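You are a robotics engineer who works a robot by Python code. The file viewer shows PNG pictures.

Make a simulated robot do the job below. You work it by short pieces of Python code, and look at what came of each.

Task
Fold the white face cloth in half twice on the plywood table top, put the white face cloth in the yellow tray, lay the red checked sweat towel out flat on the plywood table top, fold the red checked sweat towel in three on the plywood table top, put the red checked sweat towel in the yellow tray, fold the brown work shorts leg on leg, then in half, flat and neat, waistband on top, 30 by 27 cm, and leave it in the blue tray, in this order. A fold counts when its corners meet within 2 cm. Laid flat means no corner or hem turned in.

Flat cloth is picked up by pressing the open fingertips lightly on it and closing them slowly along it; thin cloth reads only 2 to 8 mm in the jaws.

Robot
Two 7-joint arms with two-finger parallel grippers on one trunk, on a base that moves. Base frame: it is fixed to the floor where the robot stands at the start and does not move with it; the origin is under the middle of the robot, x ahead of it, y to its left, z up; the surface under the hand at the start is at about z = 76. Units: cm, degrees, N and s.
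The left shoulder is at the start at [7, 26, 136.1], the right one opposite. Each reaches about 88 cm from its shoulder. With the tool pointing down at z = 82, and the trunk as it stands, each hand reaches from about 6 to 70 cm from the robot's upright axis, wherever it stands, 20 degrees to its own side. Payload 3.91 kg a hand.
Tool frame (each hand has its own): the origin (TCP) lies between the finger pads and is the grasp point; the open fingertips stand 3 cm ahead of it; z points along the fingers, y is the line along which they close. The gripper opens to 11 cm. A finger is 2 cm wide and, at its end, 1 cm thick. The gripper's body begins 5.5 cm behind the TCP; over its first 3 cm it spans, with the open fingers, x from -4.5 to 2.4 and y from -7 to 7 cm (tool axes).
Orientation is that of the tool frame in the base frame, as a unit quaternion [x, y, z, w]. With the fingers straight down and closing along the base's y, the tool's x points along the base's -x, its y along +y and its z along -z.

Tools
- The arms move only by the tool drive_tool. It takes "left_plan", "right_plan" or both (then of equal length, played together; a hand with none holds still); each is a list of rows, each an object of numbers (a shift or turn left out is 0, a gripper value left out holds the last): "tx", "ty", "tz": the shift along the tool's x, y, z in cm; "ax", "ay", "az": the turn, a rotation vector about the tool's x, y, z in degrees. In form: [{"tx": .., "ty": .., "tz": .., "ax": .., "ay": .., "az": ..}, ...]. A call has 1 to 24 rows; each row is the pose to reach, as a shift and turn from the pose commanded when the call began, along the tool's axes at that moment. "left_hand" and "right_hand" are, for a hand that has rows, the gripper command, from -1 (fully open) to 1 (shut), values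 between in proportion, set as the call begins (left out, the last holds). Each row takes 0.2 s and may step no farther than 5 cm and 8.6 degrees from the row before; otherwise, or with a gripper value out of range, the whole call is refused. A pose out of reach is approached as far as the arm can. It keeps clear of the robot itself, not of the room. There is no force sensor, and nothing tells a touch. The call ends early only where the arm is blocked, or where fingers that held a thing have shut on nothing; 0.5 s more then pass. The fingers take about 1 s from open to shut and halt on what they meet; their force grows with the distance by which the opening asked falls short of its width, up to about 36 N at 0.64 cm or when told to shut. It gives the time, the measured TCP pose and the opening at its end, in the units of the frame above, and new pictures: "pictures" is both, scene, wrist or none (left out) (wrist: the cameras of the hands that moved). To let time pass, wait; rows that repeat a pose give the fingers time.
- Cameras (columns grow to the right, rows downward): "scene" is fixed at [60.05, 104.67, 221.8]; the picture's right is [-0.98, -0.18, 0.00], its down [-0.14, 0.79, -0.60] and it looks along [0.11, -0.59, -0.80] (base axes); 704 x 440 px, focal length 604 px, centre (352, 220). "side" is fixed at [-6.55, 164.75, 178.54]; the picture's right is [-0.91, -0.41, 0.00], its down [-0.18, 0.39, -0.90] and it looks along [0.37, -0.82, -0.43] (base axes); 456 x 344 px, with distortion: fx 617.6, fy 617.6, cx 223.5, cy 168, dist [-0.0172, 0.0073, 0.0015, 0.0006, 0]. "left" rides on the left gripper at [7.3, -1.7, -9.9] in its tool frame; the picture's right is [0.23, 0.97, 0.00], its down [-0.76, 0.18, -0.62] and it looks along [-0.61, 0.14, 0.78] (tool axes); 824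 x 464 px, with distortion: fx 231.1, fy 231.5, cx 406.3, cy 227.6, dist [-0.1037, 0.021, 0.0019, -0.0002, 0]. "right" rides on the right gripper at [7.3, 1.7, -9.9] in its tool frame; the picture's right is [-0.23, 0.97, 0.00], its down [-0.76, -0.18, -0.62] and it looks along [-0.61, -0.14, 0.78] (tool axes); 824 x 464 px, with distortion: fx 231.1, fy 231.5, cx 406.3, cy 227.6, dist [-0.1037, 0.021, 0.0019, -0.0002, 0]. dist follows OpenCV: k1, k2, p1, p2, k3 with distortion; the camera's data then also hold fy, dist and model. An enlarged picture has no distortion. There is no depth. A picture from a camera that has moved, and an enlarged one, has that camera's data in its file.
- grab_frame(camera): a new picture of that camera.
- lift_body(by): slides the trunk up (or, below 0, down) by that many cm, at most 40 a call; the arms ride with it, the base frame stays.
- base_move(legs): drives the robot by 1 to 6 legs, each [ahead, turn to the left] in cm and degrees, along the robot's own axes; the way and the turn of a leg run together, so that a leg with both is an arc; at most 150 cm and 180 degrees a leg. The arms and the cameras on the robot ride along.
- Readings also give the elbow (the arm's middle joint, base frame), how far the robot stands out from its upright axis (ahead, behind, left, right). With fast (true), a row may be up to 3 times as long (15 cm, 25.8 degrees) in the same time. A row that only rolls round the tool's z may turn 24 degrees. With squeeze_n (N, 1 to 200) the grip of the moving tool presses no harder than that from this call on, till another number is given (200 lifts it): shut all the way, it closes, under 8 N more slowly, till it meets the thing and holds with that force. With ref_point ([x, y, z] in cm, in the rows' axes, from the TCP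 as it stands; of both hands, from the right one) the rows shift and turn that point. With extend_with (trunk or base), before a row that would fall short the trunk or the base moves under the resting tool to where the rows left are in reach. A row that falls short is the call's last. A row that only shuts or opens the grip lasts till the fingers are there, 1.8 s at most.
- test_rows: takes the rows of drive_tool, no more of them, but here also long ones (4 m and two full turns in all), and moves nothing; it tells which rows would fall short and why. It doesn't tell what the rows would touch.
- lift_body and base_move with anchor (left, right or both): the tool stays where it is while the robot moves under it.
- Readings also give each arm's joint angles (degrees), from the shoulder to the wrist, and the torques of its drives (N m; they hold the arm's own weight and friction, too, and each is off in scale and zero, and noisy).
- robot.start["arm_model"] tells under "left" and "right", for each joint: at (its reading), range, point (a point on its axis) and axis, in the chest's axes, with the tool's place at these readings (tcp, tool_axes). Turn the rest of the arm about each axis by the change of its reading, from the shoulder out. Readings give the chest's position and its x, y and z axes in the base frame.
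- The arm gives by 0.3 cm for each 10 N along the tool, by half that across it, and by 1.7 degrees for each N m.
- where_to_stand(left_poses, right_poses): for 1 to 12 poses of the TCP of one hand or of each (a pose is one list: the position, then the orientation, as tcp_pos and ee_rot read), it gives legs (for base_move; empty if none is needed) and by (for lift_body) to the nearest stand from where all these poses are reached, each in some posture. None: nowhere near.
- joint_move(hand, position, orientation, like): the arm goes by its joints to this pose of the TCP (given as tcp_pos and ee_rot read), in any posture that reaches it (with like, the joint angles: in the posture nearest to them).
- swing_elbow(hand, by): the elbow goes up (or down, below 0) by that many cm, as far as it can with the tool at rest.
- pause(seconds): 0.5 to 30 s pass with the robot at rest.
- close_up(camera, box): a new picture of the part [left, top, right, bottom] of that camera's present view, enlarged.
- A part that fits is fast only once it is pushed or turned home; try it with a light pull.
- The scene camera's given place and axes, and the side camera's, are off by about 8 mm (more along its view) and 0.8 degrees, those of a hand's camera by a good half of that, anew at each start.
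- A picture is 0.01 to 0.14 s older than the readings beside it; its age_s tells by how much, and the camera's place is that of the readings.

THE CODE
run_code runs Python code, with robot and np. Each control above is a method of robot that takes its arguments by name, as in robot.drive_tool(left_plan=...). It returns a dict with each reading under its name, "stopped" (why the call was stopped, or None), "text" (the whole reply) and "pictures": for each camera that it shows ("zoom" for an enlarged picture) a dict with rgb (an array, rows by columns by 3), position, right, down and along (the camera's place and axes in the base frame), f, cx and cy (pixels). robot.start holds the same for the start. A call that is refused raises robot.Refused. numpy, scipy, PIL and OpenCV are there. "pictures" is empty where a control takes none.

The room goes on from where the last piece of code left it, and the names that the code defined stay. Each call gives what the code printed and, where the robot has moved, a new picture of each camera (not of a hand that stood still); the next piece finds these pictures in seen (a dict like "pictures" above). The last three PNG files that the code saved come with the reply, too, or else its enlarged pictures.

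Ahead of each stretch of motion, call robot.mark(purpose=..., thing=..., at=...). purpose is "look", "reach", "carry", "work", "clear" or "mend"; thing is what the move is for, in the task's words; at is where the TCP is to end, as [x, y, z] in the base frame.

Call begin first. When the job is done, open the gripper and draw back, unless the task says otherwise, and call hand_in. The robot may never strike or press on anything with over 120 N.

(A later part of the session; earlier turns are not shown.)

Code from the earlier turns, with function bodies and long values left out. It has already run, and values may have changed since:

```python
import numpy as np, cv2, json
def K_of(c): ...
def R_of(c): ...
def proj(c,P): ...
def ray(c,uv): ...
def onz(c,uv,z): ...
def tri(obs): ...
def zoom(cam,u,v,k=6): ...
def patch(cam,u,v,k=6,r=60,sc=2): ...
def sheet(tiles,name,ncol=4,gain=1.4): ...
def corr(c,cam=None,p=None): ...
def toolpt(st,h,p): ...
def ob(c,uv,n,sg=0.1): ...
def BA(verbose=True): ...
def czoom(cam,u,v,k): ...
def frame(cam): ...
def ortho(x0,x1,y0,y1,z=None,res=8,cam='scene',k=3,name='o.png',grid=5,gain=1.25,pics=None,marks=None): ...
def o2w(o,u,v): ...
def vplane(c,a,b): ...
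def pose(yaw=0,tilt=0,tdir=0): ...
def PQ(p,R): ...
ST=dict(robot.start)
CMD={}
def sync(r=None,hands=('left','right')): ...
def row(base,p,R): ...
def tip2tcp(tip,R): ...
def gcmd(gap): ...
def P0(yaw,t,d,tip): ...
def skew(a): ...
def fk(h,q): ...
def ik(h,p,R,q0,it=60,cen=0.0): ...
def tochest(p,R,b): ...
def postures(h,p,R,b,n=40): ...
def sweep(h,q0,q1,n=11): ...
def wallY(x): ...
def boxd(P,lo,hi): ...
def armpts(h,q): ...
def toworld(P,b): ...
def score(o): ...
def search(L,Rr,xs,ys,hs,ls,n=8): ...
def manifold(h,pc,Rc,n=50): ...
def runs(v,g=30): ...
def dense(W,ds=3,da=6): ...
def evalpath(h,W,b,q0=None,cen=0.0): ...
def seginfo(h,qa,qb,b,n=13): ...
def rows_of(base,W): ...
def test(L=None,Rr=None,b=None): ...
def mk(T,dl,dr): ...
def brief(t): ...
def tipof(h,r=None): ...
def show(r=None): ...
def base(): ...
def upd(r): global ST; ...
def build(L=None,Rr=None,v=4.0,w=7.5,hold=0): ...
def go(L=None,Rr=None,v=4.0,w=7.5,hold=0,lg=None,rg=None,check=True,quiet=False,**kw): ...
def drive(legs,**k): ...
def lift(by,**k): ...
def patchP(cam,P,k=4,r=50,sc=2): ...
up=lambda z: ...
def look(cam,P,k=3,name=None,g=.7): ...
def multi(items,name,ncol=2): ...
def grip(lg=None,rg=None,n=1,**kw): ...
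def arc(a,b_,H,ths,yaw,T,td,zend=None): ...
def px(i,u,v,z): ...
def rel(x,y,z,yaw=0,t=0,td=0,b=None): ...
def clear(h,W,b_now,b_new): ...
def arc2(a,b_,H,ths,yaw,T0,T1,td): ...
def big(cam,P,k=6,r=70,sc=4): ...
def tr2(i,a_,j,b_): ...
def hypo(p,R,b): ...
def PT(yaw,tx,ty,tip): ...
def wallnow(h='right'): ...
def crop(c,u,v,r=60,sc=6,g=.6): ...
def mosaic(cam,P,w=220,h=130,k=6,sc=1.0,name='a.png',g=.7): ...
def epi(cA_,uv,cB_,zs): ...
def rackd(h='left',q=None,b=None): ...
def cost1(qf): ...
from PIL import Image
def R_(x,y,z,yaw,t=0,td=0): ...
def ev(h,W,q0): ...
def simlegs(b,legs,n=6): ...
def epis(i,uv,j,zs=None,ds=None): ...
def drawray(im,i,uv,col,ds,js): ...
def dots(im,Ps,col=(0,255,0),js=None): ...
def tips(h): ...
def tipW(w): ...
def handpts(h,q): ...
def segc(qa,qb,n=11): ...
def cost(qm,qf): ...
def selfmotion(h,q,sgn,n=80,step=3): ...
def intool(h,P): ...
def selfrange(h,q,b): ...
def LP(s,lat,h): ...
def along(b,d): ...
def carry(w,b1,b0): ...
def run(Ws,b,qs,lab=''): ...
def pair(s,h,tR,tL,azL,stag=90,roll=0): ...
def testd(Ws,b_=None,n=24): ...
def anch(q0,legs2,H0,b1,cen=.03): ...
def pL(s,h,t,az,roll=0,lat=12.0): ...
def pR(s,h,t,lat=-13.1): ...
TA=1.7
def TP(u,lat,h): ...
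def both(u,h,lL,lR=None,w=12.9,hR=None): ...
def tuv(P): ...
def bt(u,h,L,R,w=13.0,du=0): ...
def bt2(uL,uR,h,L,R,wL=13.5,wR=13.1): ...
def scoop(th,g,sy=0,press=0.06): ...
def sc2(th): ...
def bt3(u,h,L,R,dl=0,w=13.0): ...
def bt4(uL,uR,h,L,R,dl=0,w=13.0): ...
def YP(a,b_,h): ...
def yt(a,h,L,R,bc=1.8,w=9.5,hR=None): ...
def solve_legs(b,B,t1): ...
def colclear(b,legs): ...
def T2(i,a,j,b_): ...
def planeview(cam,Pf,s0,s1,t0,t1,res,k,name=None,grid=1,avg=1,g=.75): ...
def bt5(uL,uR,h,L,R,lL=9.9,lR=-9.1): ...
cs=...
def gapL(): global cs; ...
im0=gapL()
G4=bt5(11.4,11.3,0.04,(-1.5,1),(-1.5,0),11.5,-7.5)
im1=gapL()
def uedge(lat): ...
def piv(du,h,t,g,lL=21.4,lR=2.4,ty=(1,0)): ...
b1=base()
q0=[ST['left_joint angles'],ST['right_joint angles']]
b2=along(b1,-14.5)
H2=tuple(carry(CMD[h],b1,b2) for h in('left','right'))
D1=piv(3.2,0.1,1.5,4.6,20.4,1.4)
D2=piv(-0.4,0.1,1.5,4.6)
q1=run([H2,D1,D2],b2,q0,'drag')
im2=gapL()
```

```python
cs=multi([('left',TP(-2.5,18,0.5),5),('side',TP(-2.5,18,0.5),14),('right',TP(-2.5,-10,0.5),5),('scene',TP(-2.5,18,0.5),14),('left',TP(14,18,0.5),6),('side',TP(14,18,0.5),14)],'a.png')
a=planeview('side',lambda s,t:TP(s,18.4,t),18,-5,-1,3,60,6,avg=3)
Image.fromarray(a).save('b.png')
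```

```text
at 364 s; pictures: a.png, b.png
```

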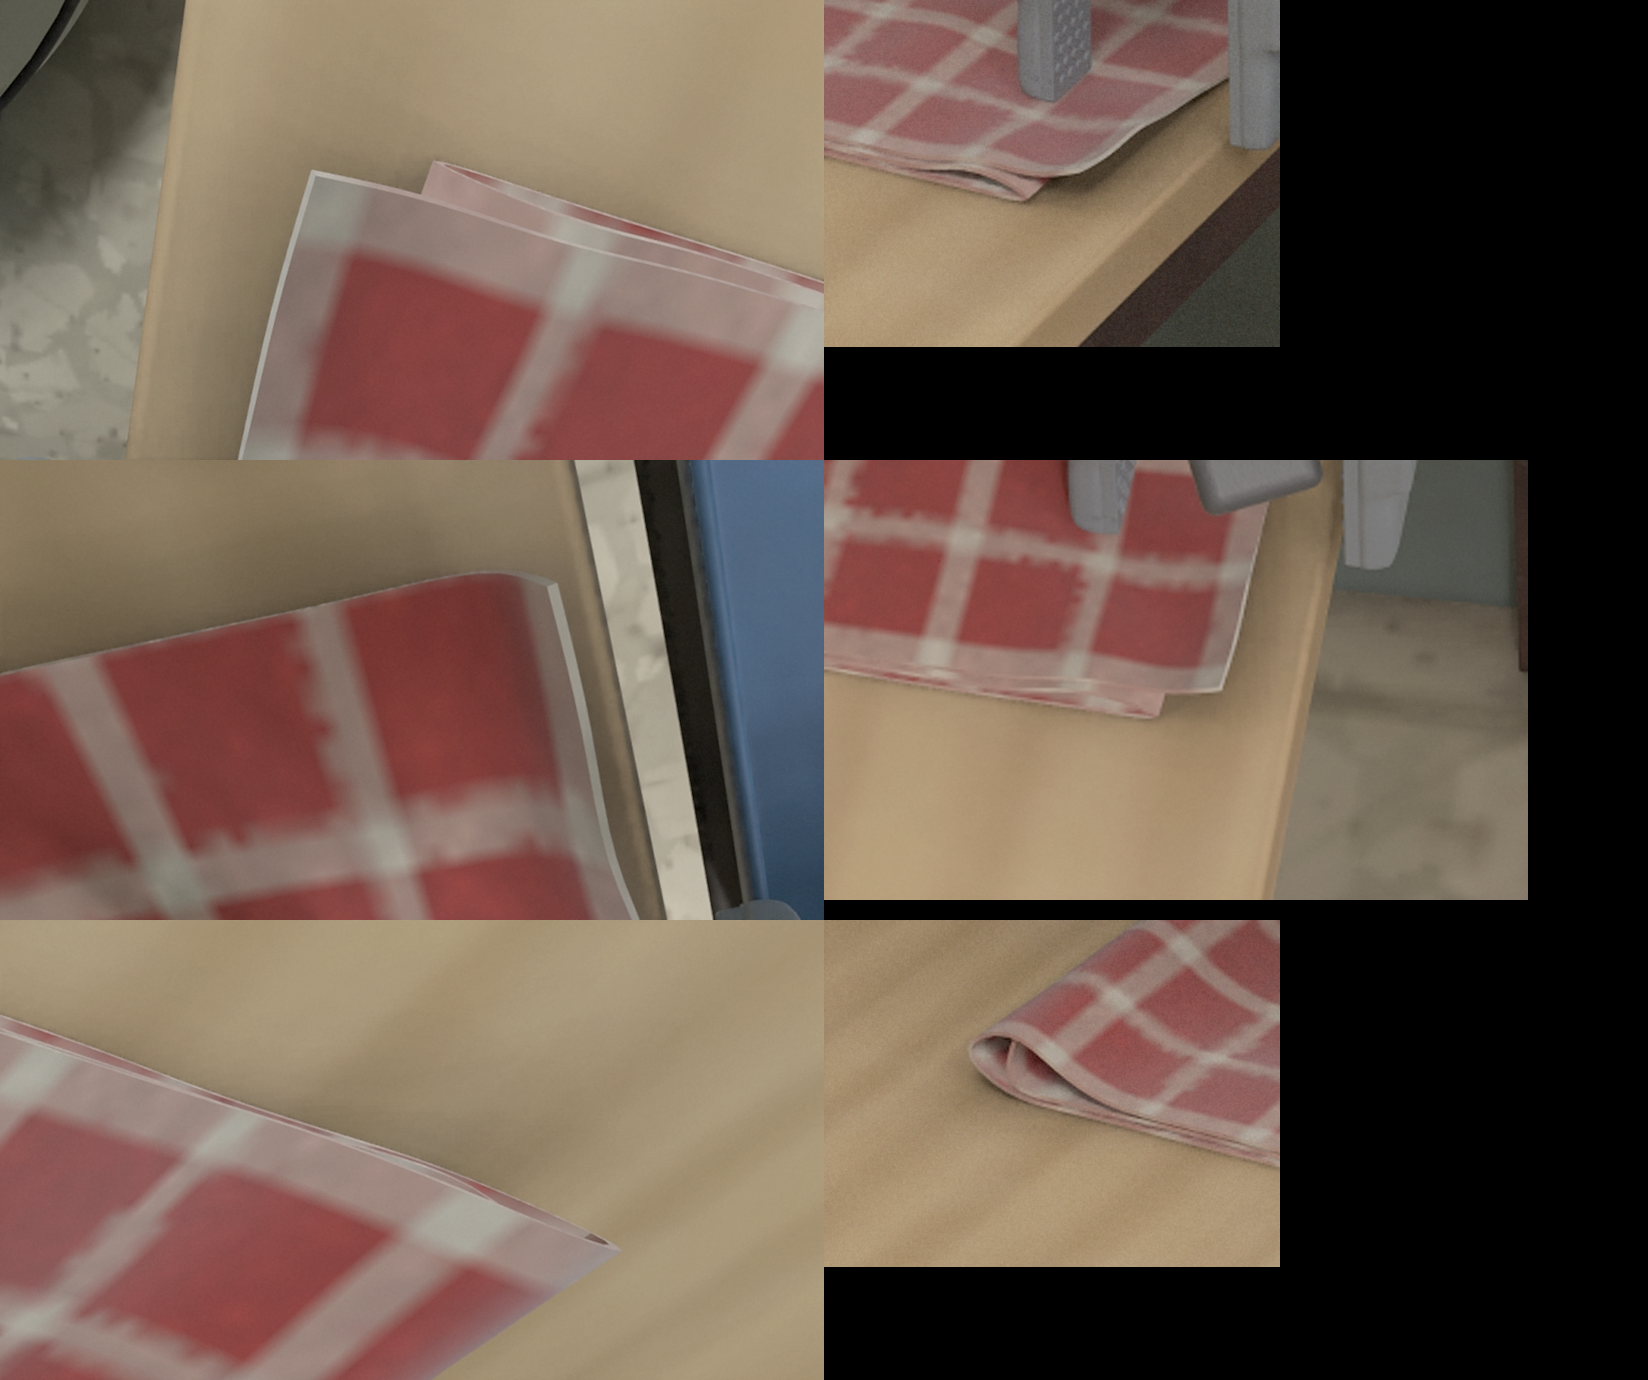

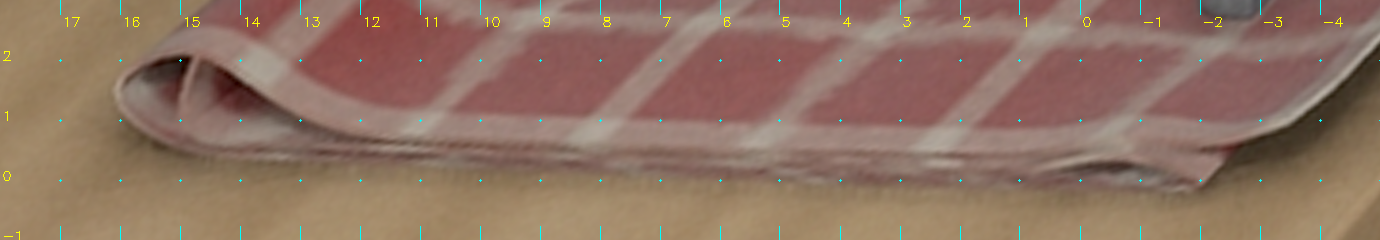

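```python
for lab,a in [('top L',(0,(314,172),3,(1222,689))),('crease L',(0,(436,161),3,(1157,717)))]:
    P,e=tr2(*a); print(lab,np.round(tuv(P),2),e)
print('edge',np.round(tuv(px(0,187,0,80)),2),np.round(tuv(px(0,128,450,80)),2),np.round(tuv(px(2,573,462,80)),2),np.round(tuv(px(2,666,915,80)),2))
D0=bt5(-2.95,-3.0,-0.02,(-1.5,1),(-1.5,0),13.6,-5.35)
D1=bt5(-3.4,-3.3,-0.02,(-1.5,1),(-1.5,0),20.4,1.45)
print(testd([D0,D1]))
r=go([D0[0],D1[0]],[D0[1],D1[1]],v=[0.3,1.4],w=1)
im3=gapL(); Image.fromarray(np.vstack([im2,im3])).save('a.png')
cs=multi([('side',TP(-2.5,25,0.5),14),('side',TP(-2.5,-4,0.5),14),('side',TP(15,25,0.5),14),('scene',TP(-2.5,-4,0.5),10)],'b.png')
```

```text
top L [-3.65 18.61  1.26] 0.05
crease L [-2.29 18.79  0.22] 0.07
edge [-5.16 19.56  0.  ] [-5.1  14.76  0.  ] [ -4.68 -11.77   0.  ] [-4.76 -6.69  0.  ]
every row is in reach
l tip [85.79 10.83 80.19] err [-0.12 -0.02  0.21] [ 0.1 -0.3  0. ] gap 4.62 q [  60    1 -112   86  -64  -30   92] el [91.1, 32.3, 119.0]
r tip [86.5  -8.13 80.18] err [-0.08 -0.02  0.2 ] [-0.3 -0.3 -0.2] gap 4.62 q [ -2  -4  -3  99 -38 -97 -56] el [56.2, -11.3, 101.3]
t 365.9 base (49.8, 12.7, -5.7, 3.0) stopped None
at 366 s; pictures: scene, right, left, side, a.png, b.png
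```

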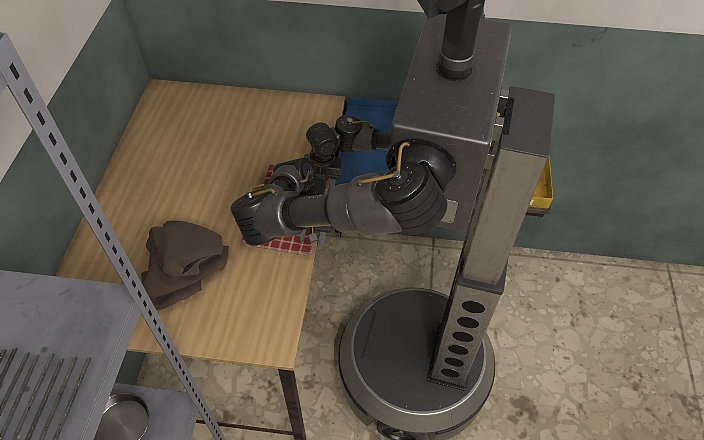

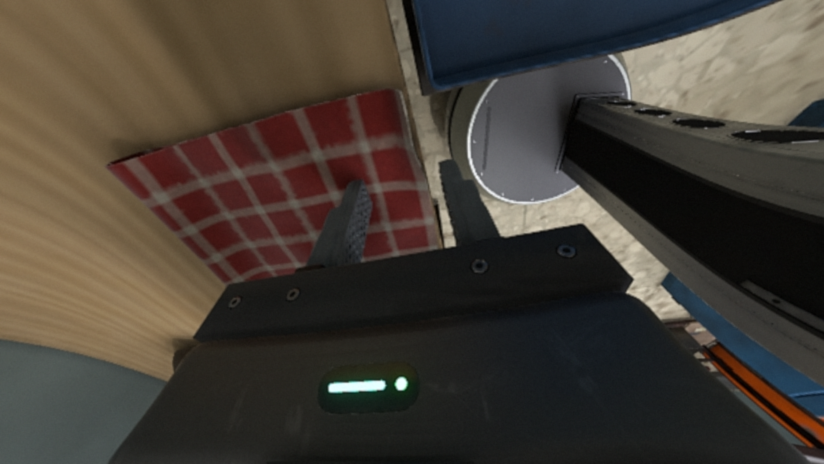

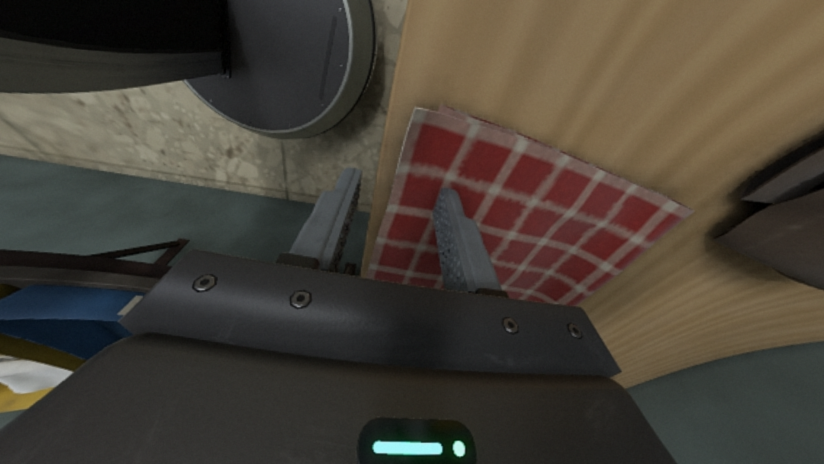

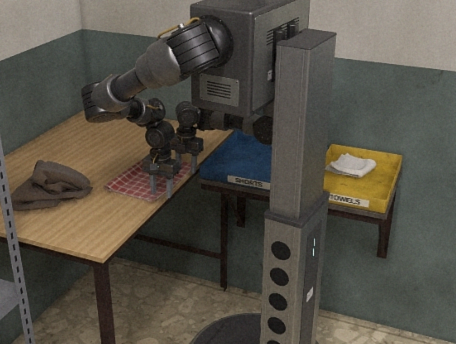

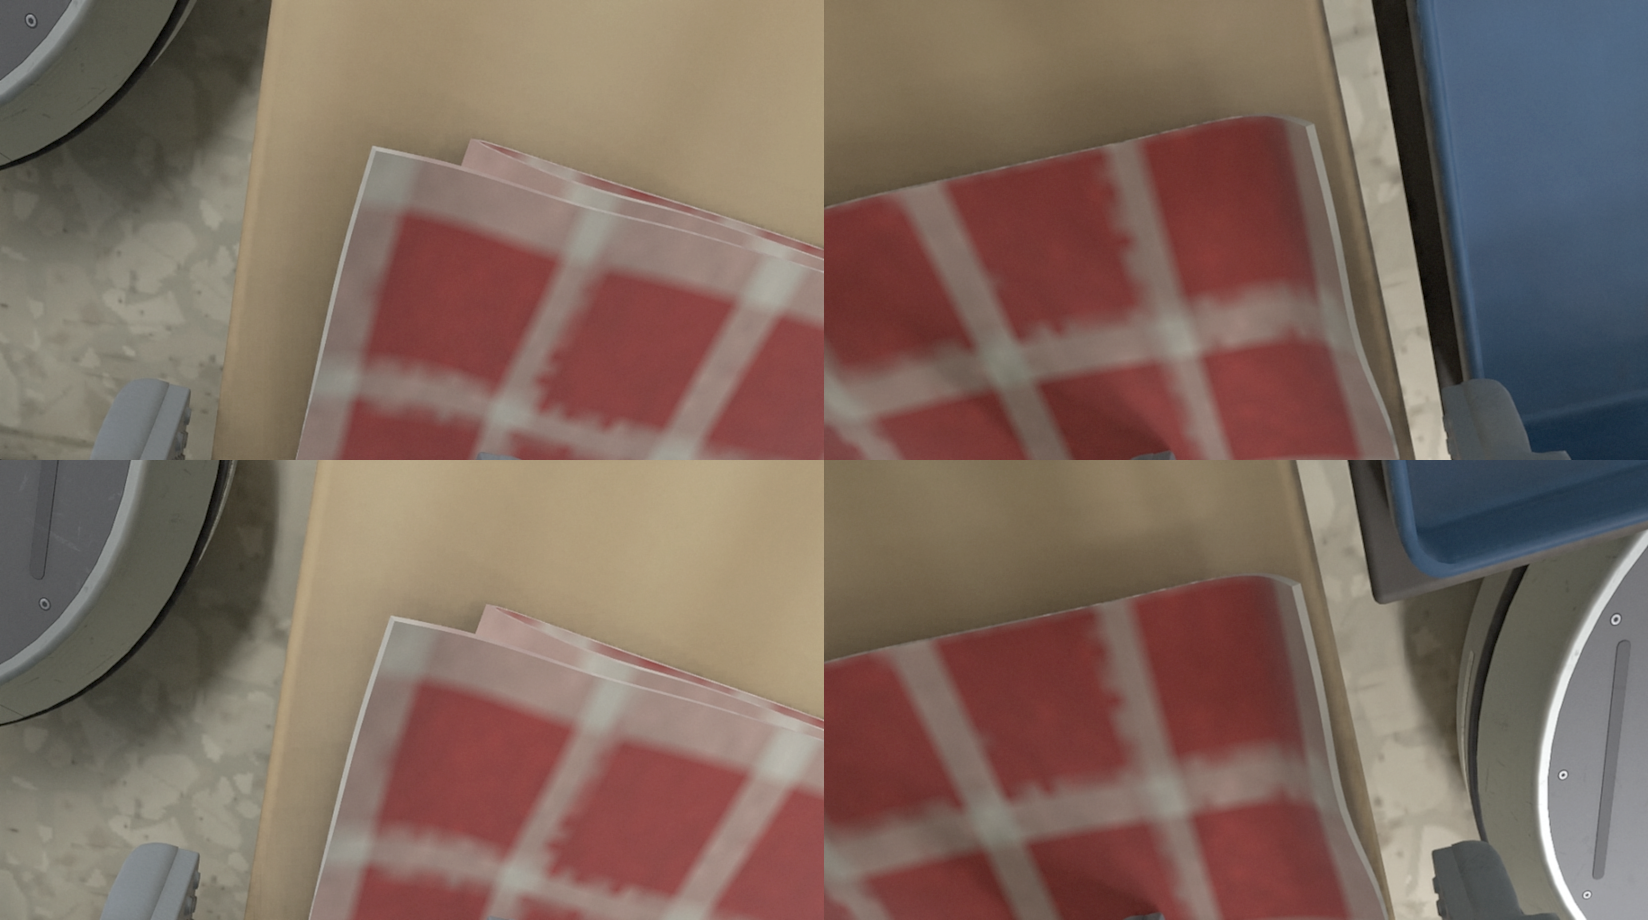

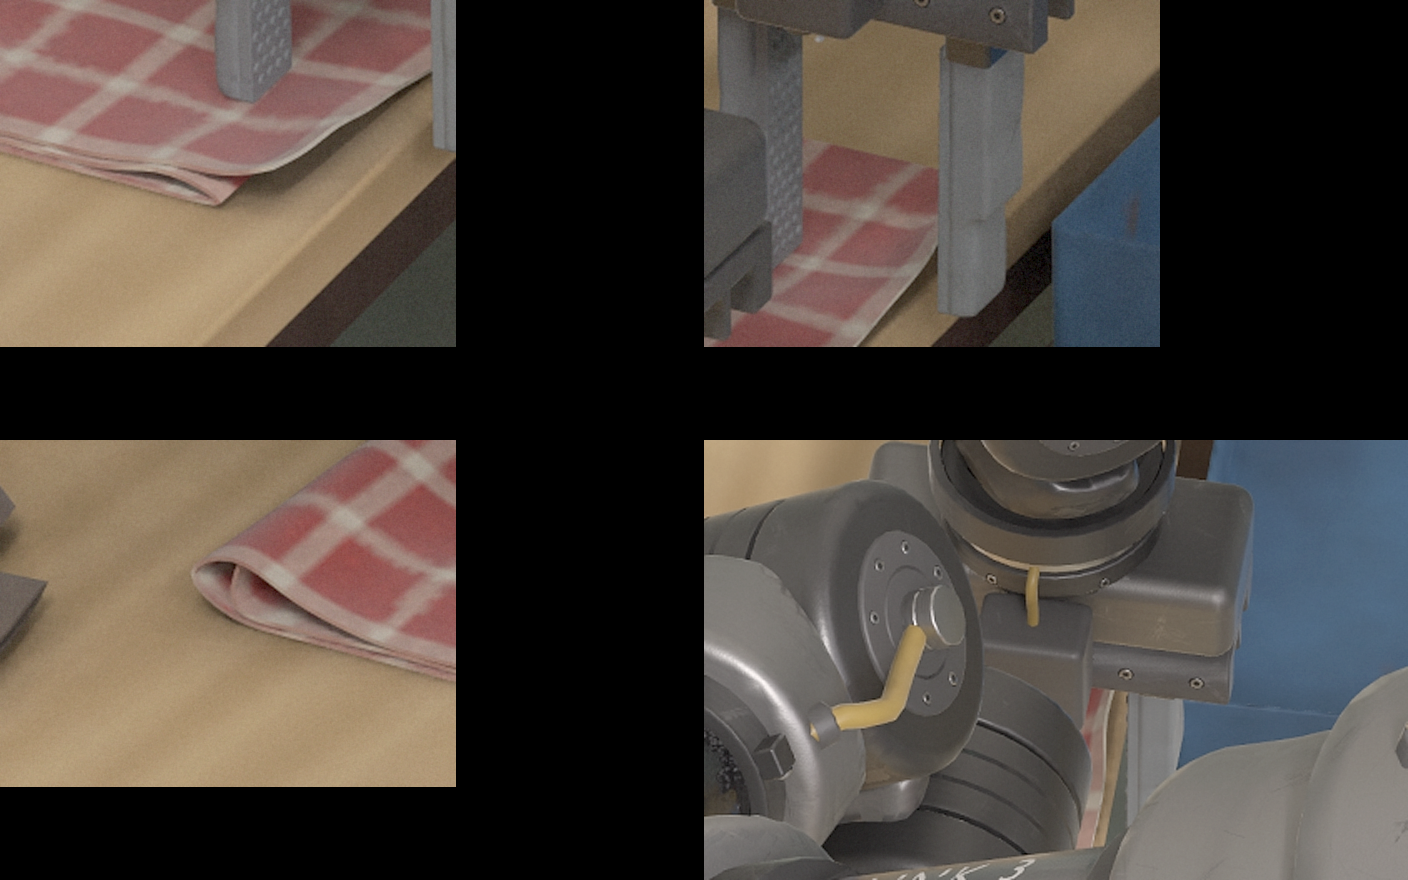

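```python
robot.mark(purpose='mend',thing='red checked sweat towel',at=[float(x) for x in TP(-2.3,20.4,3)])
La=PT(270+TA,-1.5,1,TP(-3.4,20.4,0.2)); Lb=PT(270+TA,-1.5,1,TP(-2.3,20.5,0.2))
r=go([La,Lb],None,v=[0.15,0.3],w=1)
im4=gapL(); Image.fromarray(np.vstack([im3,im4])).save('a.png')
cs=multi([('side',TP(-2.5,25,0.5),14),('side',TP(15,25,0.5),14),('left',TP(3,20,0.5),2.2)],'b.png')
```

```text
l tip [86.86 11.02 80.27] err [-0.14  0.02  0.07] [ 0.3 -0.   0.1] gap 4.62 q [  60    1 -112   85  -64  -29   90] el [91.3, 32.5, 119.3]
r tip [86.52 -8.12 80.18] err [-0.07 -0.03  0.2 ] [-0.1 -0.4 -0.2] gap 4.62 q [ -2  -4  -3  99 -38 -97 -56] el [56.2, -11.3, 101.3]
t 367.4 base (49.8, 12.7, -5.7, 3.0) stopped None
at 367 s; pictures: scene, left, side, a.png, b.png
```

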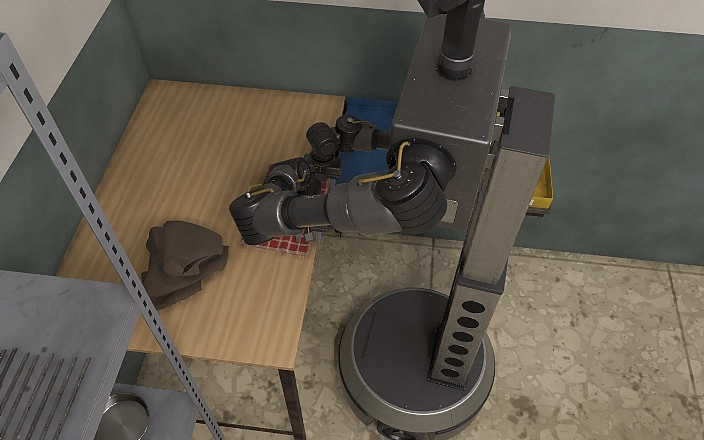

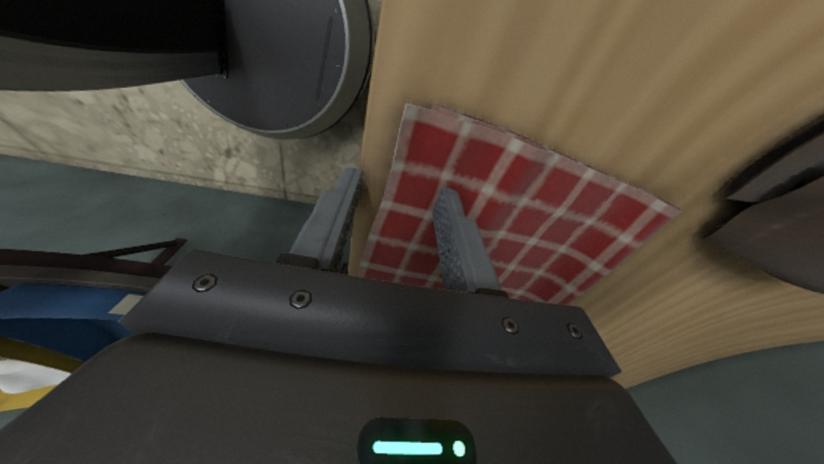

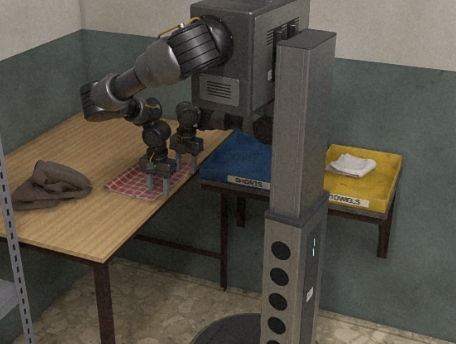

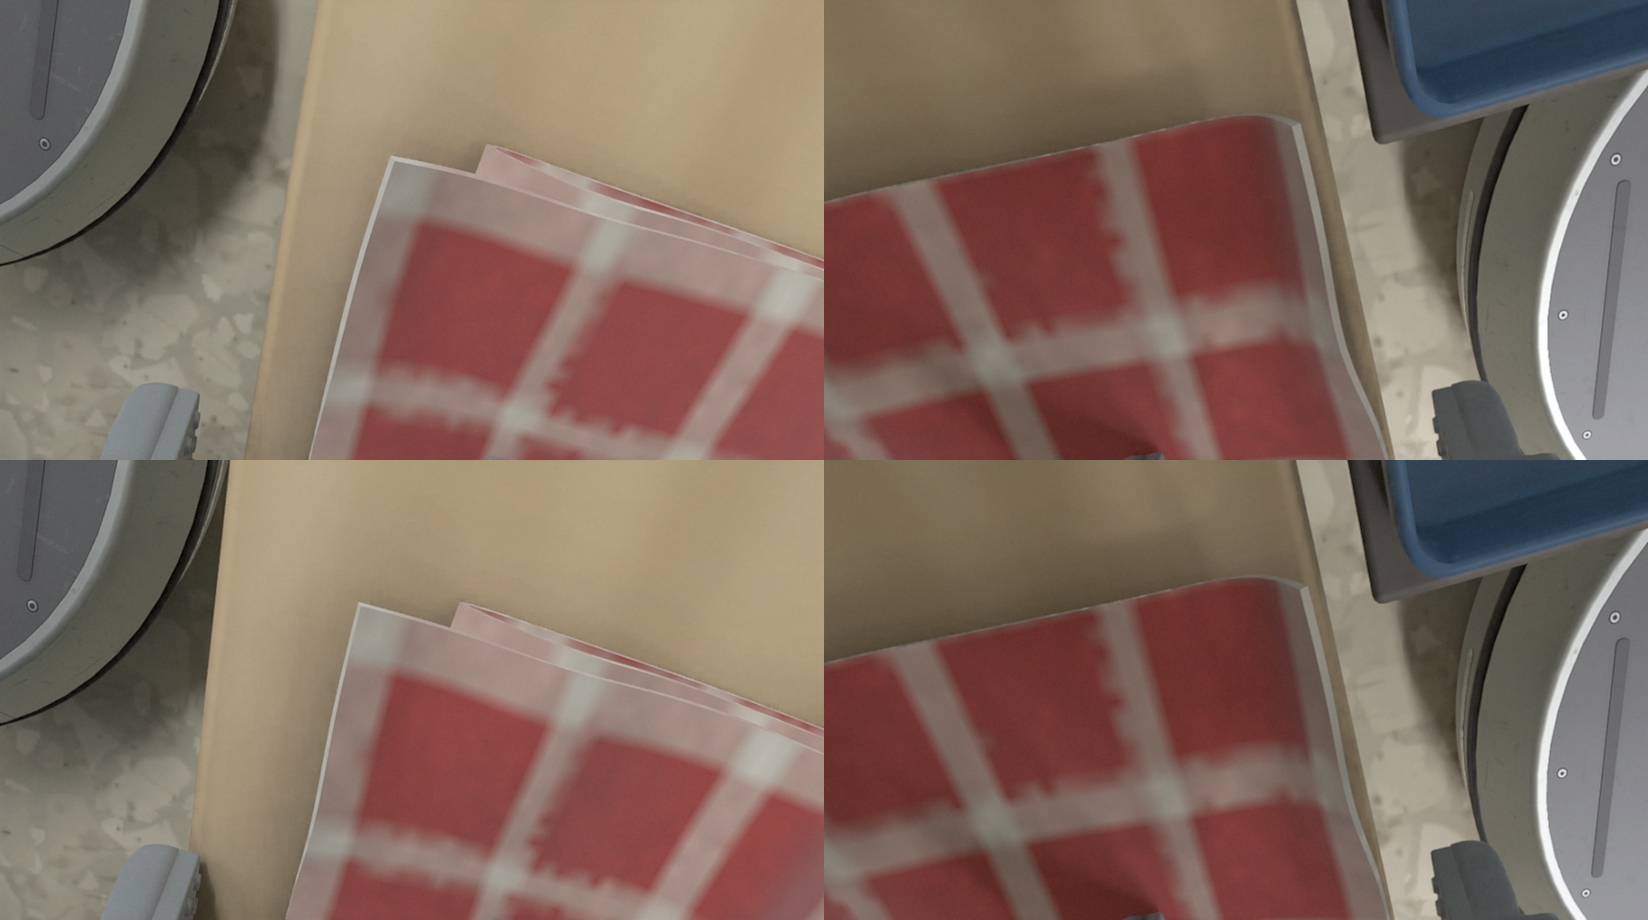

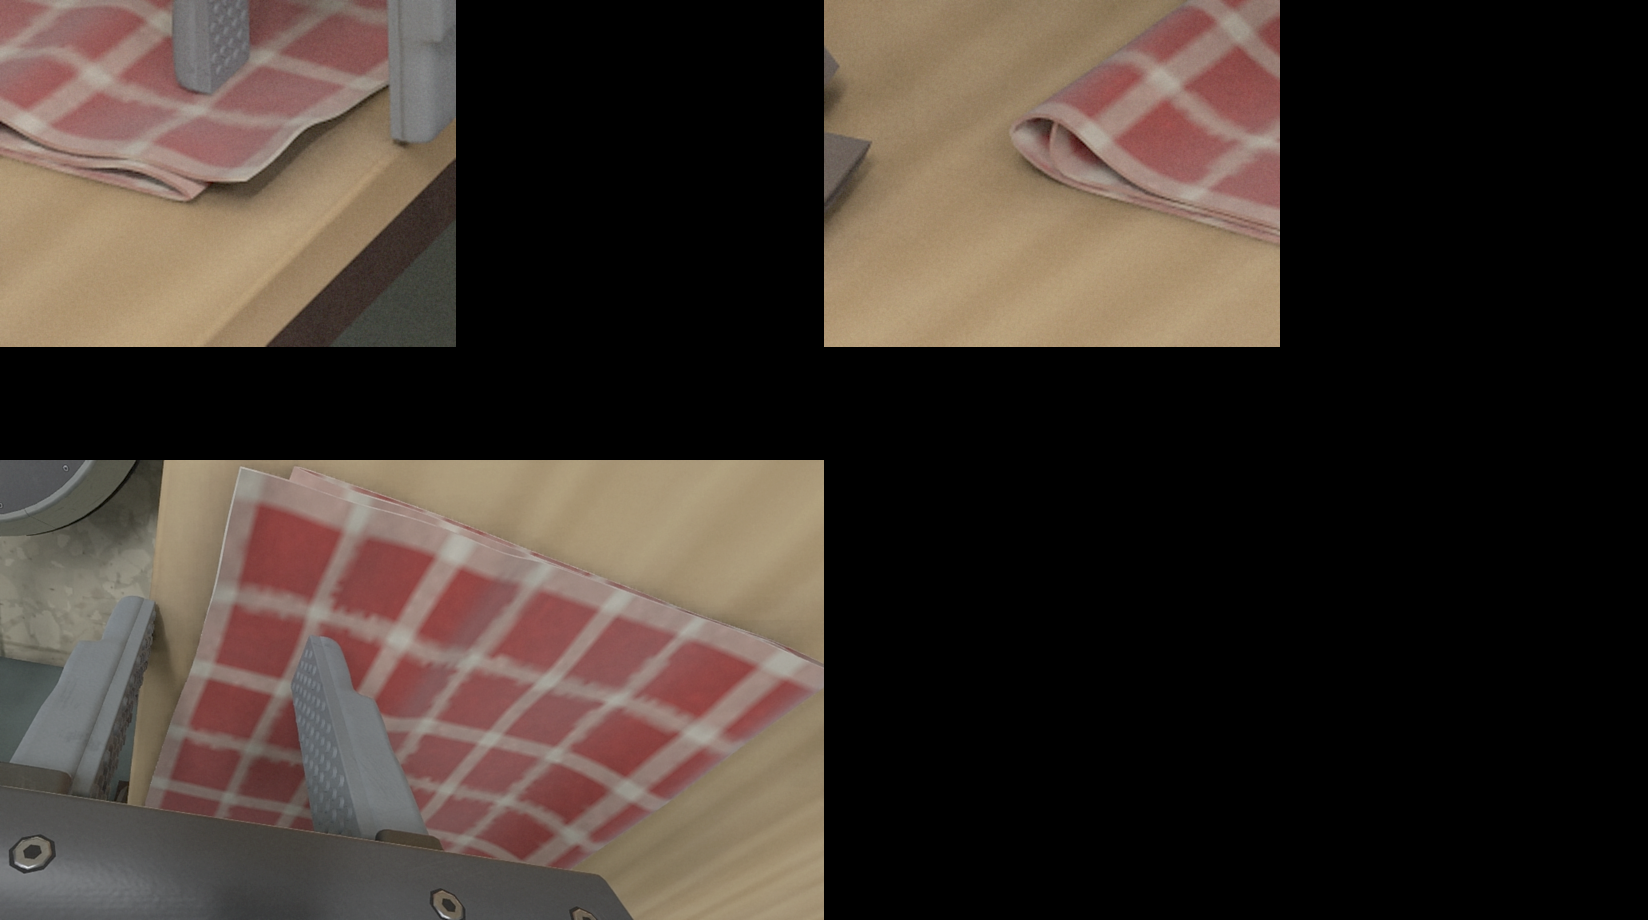

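```python
robot.mark(purpose='carry',thing='red checked sweat towel',at=[float(x) for x in TP(-7.5,2.4,3)])
E0=bt5(-2.4,-3.3,-0.02,(-1.5,1),(-1.5,0),20.5,1.45); E1=bt5(-3.9,-3.6,-0.02,(-1.5,1),(-1.5,0),21.2,2.15); E2=bt5(-7.7,-7.4,-0.02,(-1.5,1),(-1.5,0),21.6,2.55)
print(testd([E0,E1,E2]))
r=go([E0[0],E1[0],E2[0]],[E0[1],E1[1],E2[1]],v=[0.25,0.9,1.1],w=1)
im5=gapL(); Image.fromarray(np.vstack([im4,im5])).save('a.png')
cs=multi([('side',TP(-6,24,0.5),12),('side',TP(-6,3,0.5),8),('side',TP(11,25,0.5),14),('left',TP(0,20,0.5),2.2)],'b.png')
```

```text
every row is in reach
l tip [81.56 11.93 80.18] err [-0.02 -0.    0.2 ] [ 0.3 -0.2  0.1] gap 4.64 q [  58    1 -114   93  -66  -35   99] el [90.4, 32.6, 117.9]
r tip [82.36 -7.12 80.17] err [-0.08 -0.01  0.19] [-0.1 -0.2 -0.1] gap 4.62 q [ -8  -4  -5 105 -39 -97 -55] el [52.2, -11.1, 101.3]
t 369.3 base (49.8, 12.7, -5.7, 3.0) stopped None
at 370 s; pictures: scene, right, left, side, a.png, b.png
```

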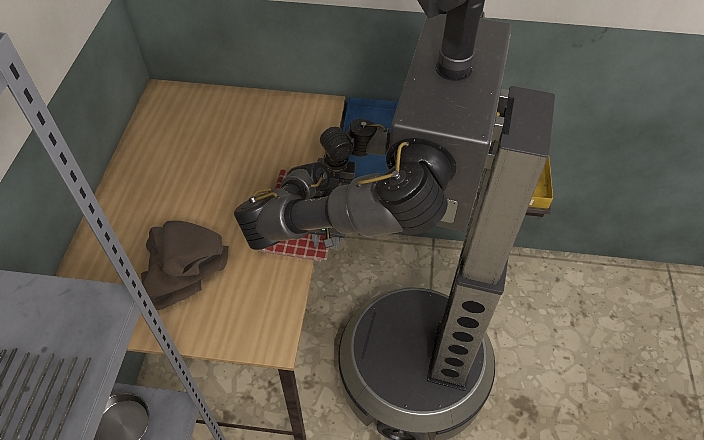

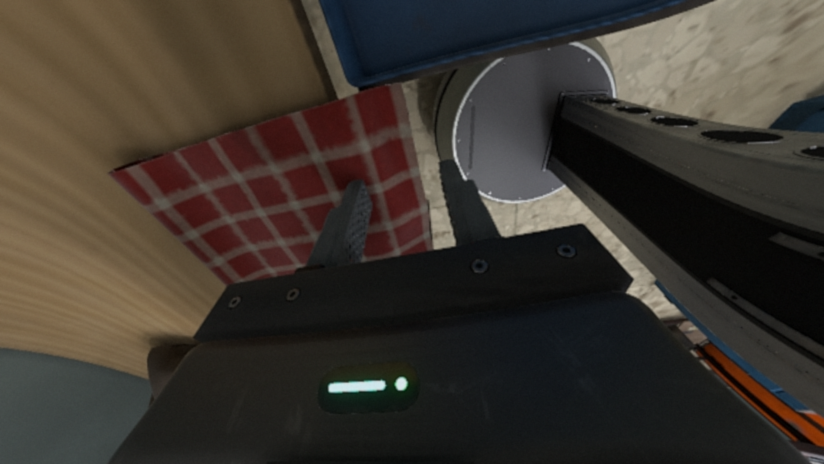

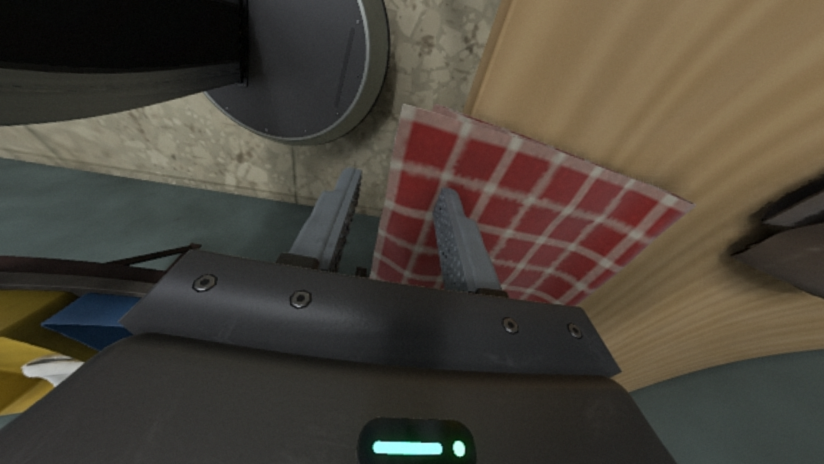

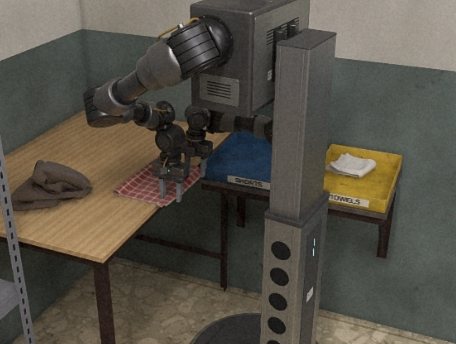

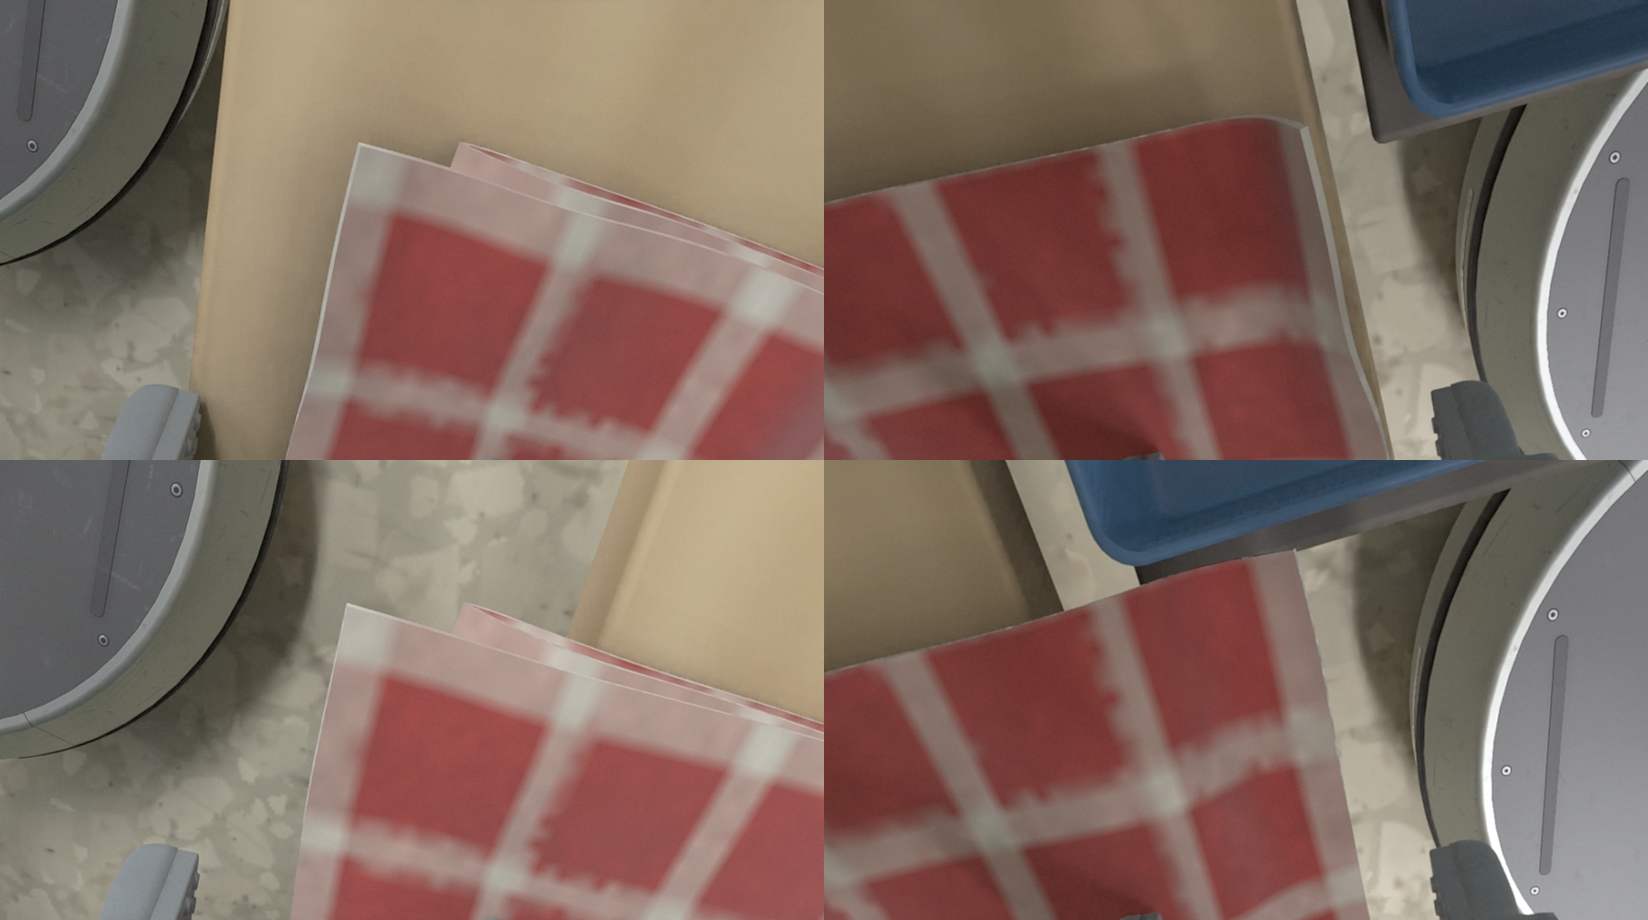

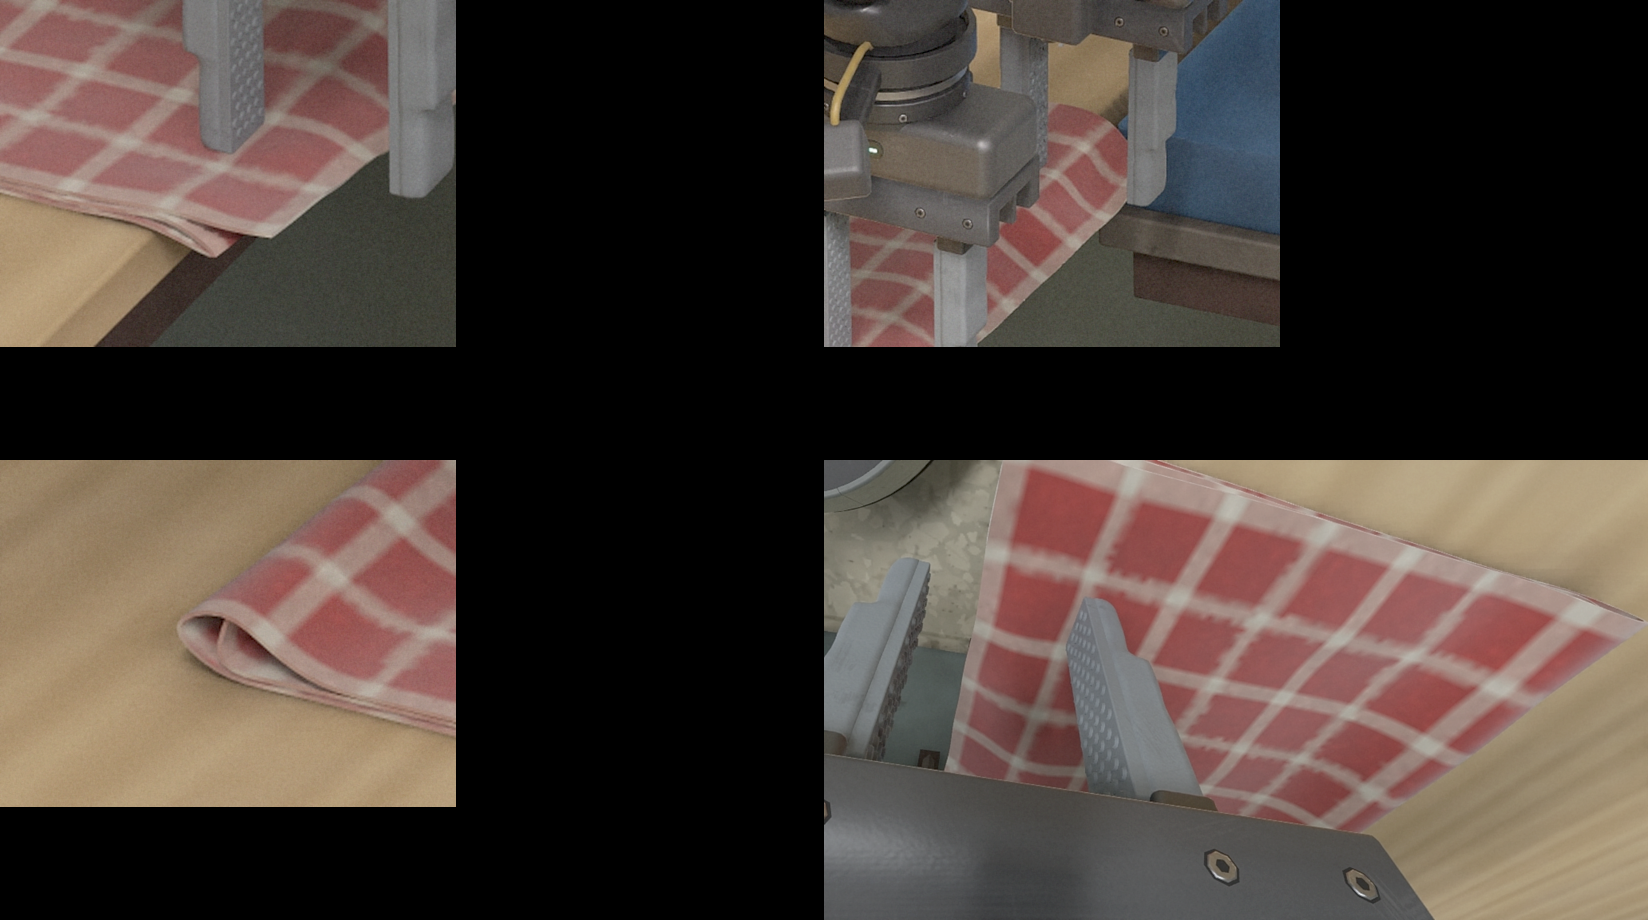

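```python
def uedge(lat): return -4.80-0.016*lat
def low(du,h,t,g,lat,hand,ty=0):
    """pose from the lower (outer) fingertip's pad edge, du from the table edge"""
    tt=np.radians(t); u=uedge(lat)+du+g/2*np.cos(tt); hh=h+g/2*np.sin(tt)
    return P0((270 if hand=='left' else 90)+TA,float(np.hypot(t,ty)),float(np.degrees(np.arctan2(ty,-t)))+TA,TP(u,lat,hh))
F0=bt5(-7.9,-7.6,1.2,(-3,1),(-3,0),21.6,2.55); F1=bt5(-8.5,-8.2,3.0,(-12,3),(-12,1),23.0,2.7)
b2=base(); q0=[ST['left_joint angles'],ST['right_joint angles']]
q1=run([(CMD['left'],CMD['right']),F0,F1],b2,q0,'up')
for back in(20,23):
    qa,b3=anch(q1,[[-back,0]],F1,b2,0.0)
    S0=(low(-4,-1.5,55,3,25,'left'),low(-4,-3.9,55,6,2.8,'right')); S1=(low(-2.1,-0.8,55,3,25,'left'),low(-0.25,-3.9,55,6,2.8,'right'))
    S2=(low(0,8,45,0.2,25,'left'),low(-0.25,-0.2,55,0.4,2.8,'right')); S3=(low(-0.25,-0.2,55,0.4,24.5,'left'),S2[1])
    V2=(low(12,20.5,32,0.4,24.5,'left',10),low(12,20.5,32,0.4,2.8,'right',8))
    q3=run([F1,S0,S1,S2,S3,V2],b3,qa,'tilt')
    print(test([w[0] for w in(F1,S0,S1,S2,S3,V2)],[w[1] for w in(F1,S0,S1,S2,S3,V2)],b3))
```

```text
up l (0.0, 8, 63, 16) [  58    0 -116  105  -76  -50  115] el [ 90.  32. 118.] rack 26.1
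up r (0.0, 18, 36, 10) [-12   7 -16 115 -34 -91 -45] el [ 49. -17. 102.] rack 
anch [29.9 14.7 -5.7  3. ] [  67.    3. -111.   74.  -56.  -28.   76.] [ 16.   1. -12.  83. -32. -86. -54.] rack 27.0 wall 37.7 err 0.0
tilt l (0.0, 17, 66, 15) [ 63  15 -69  81 -67 -52  50] el [ 74.  43. 123.] rack 33.7
tilt r (0.0, 24, 29, 11) [ 36   4 -25  83 -19 -85 -55] el [ 58. -16. 110.] rack 
every row is in reach
anch [26.9 15.  -5.7  3. ] [  67.    2. -111.   67.  -54.  -23.   71.] [ 21.   1. -13.  76. -31. -83. -54.] rack 27.2 wall 37.9 err 0.0
tilt l (0.0, 17, 66, 15) [ 62  13 -64  73 -62 -51  39] el [ 71.  42. 123.] rack 35.1
tilt r (0.0, 25, 31, 11) [ 40   4 -25  75 -21 -81 -53] el [ 58. -15. 112.] rack 
every row is in reach
at 370 s; pictures: scene, side
```

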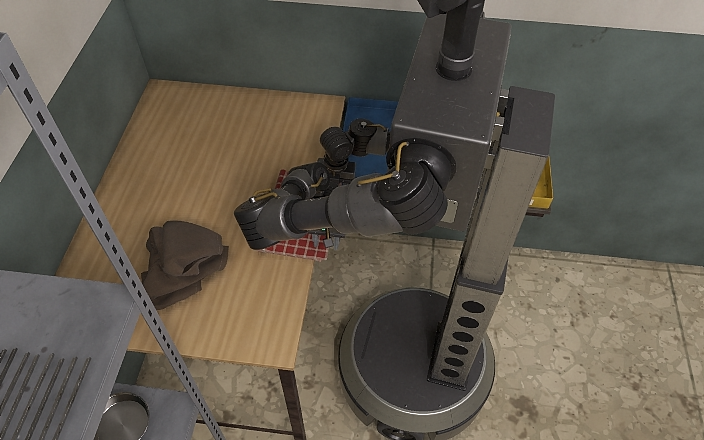

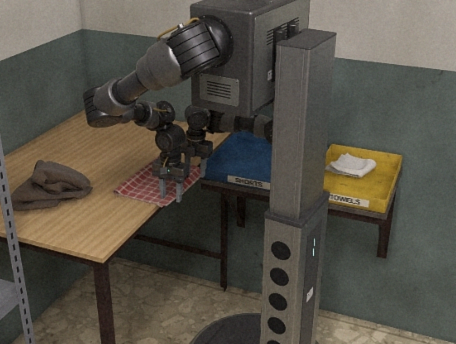

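```python
robot.mark(purpose='reach',thing='red checked sweat towel',at=[float(x) for x in S0[1][0]])
F1=bt5(-8.0,-7.7,3.0,(-7,2),(-9,1),22.5,2.7)
r=go([F0[0],F1[0]],[F0[1],F1[1]],v=[1.0,1.5],w=4,quiet=True)
r=drive([[-21,0]],anchor='both')
Sm=(low(-7,0.5,35,3,24.5,'left'),low(-7,-1.0,35,6,2.8,'right'))
S0=(low(-5.0,-2.0,55,3,25,'left'),low(-4.5,-4.0,55,6,2.8,'right'))
r=go([Sm[0],S0[0]],[Sm[1],S0[1]],v=3,w=7,lg=3.0,rg=6.0)
cs=multi([('left',TP(-7,25,-0.5),3.5),('right',TP(-7,0,-1),2.5),('side',TP(-7,25,-0.5),14),('side',TP(-7,4,-0.5),8)],'a.png')
```

```text
l tip [81.27 12.69 83.06] err [0. 0. 0.] [0. 0. 0.] gap 4.62 q [  68    0 -110   65  -58  -18   72] el [72.8, 33.7, 123.7]
r tip [82.04 -7.11 83.03] err [0. 0. 0.] [0. 0. 0.] gap 4.62 q [ 20   0 -10  77 -35 -87 -52] el [49.2, -12.9, 104.7]
t 376.3 base (29.0, 14.8, -5.9, 3.0) stopped None
l tip [79.82 15.28 79.24] err [-0.01  0.    0.  ] [ 0.1 -0.2  0.1] gap 2.96 q [  55   -6 -135   71  -42  -76   90] el [67.3, 30.5, 116.1]
r tip [82.21 -6.88 78.53] err [ 0.01 -0.01  0.07] [0.  0.1 0. ] gap 6.01 q [ 11  20 -57  77  26 -29 -55] el [41.1, -22.9, 103.7]
t 378.1 base (29.0, 14.7, -5.9, 3.0) stopped None
at 378 s; pictures: scene, right, left, side, a.png
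```

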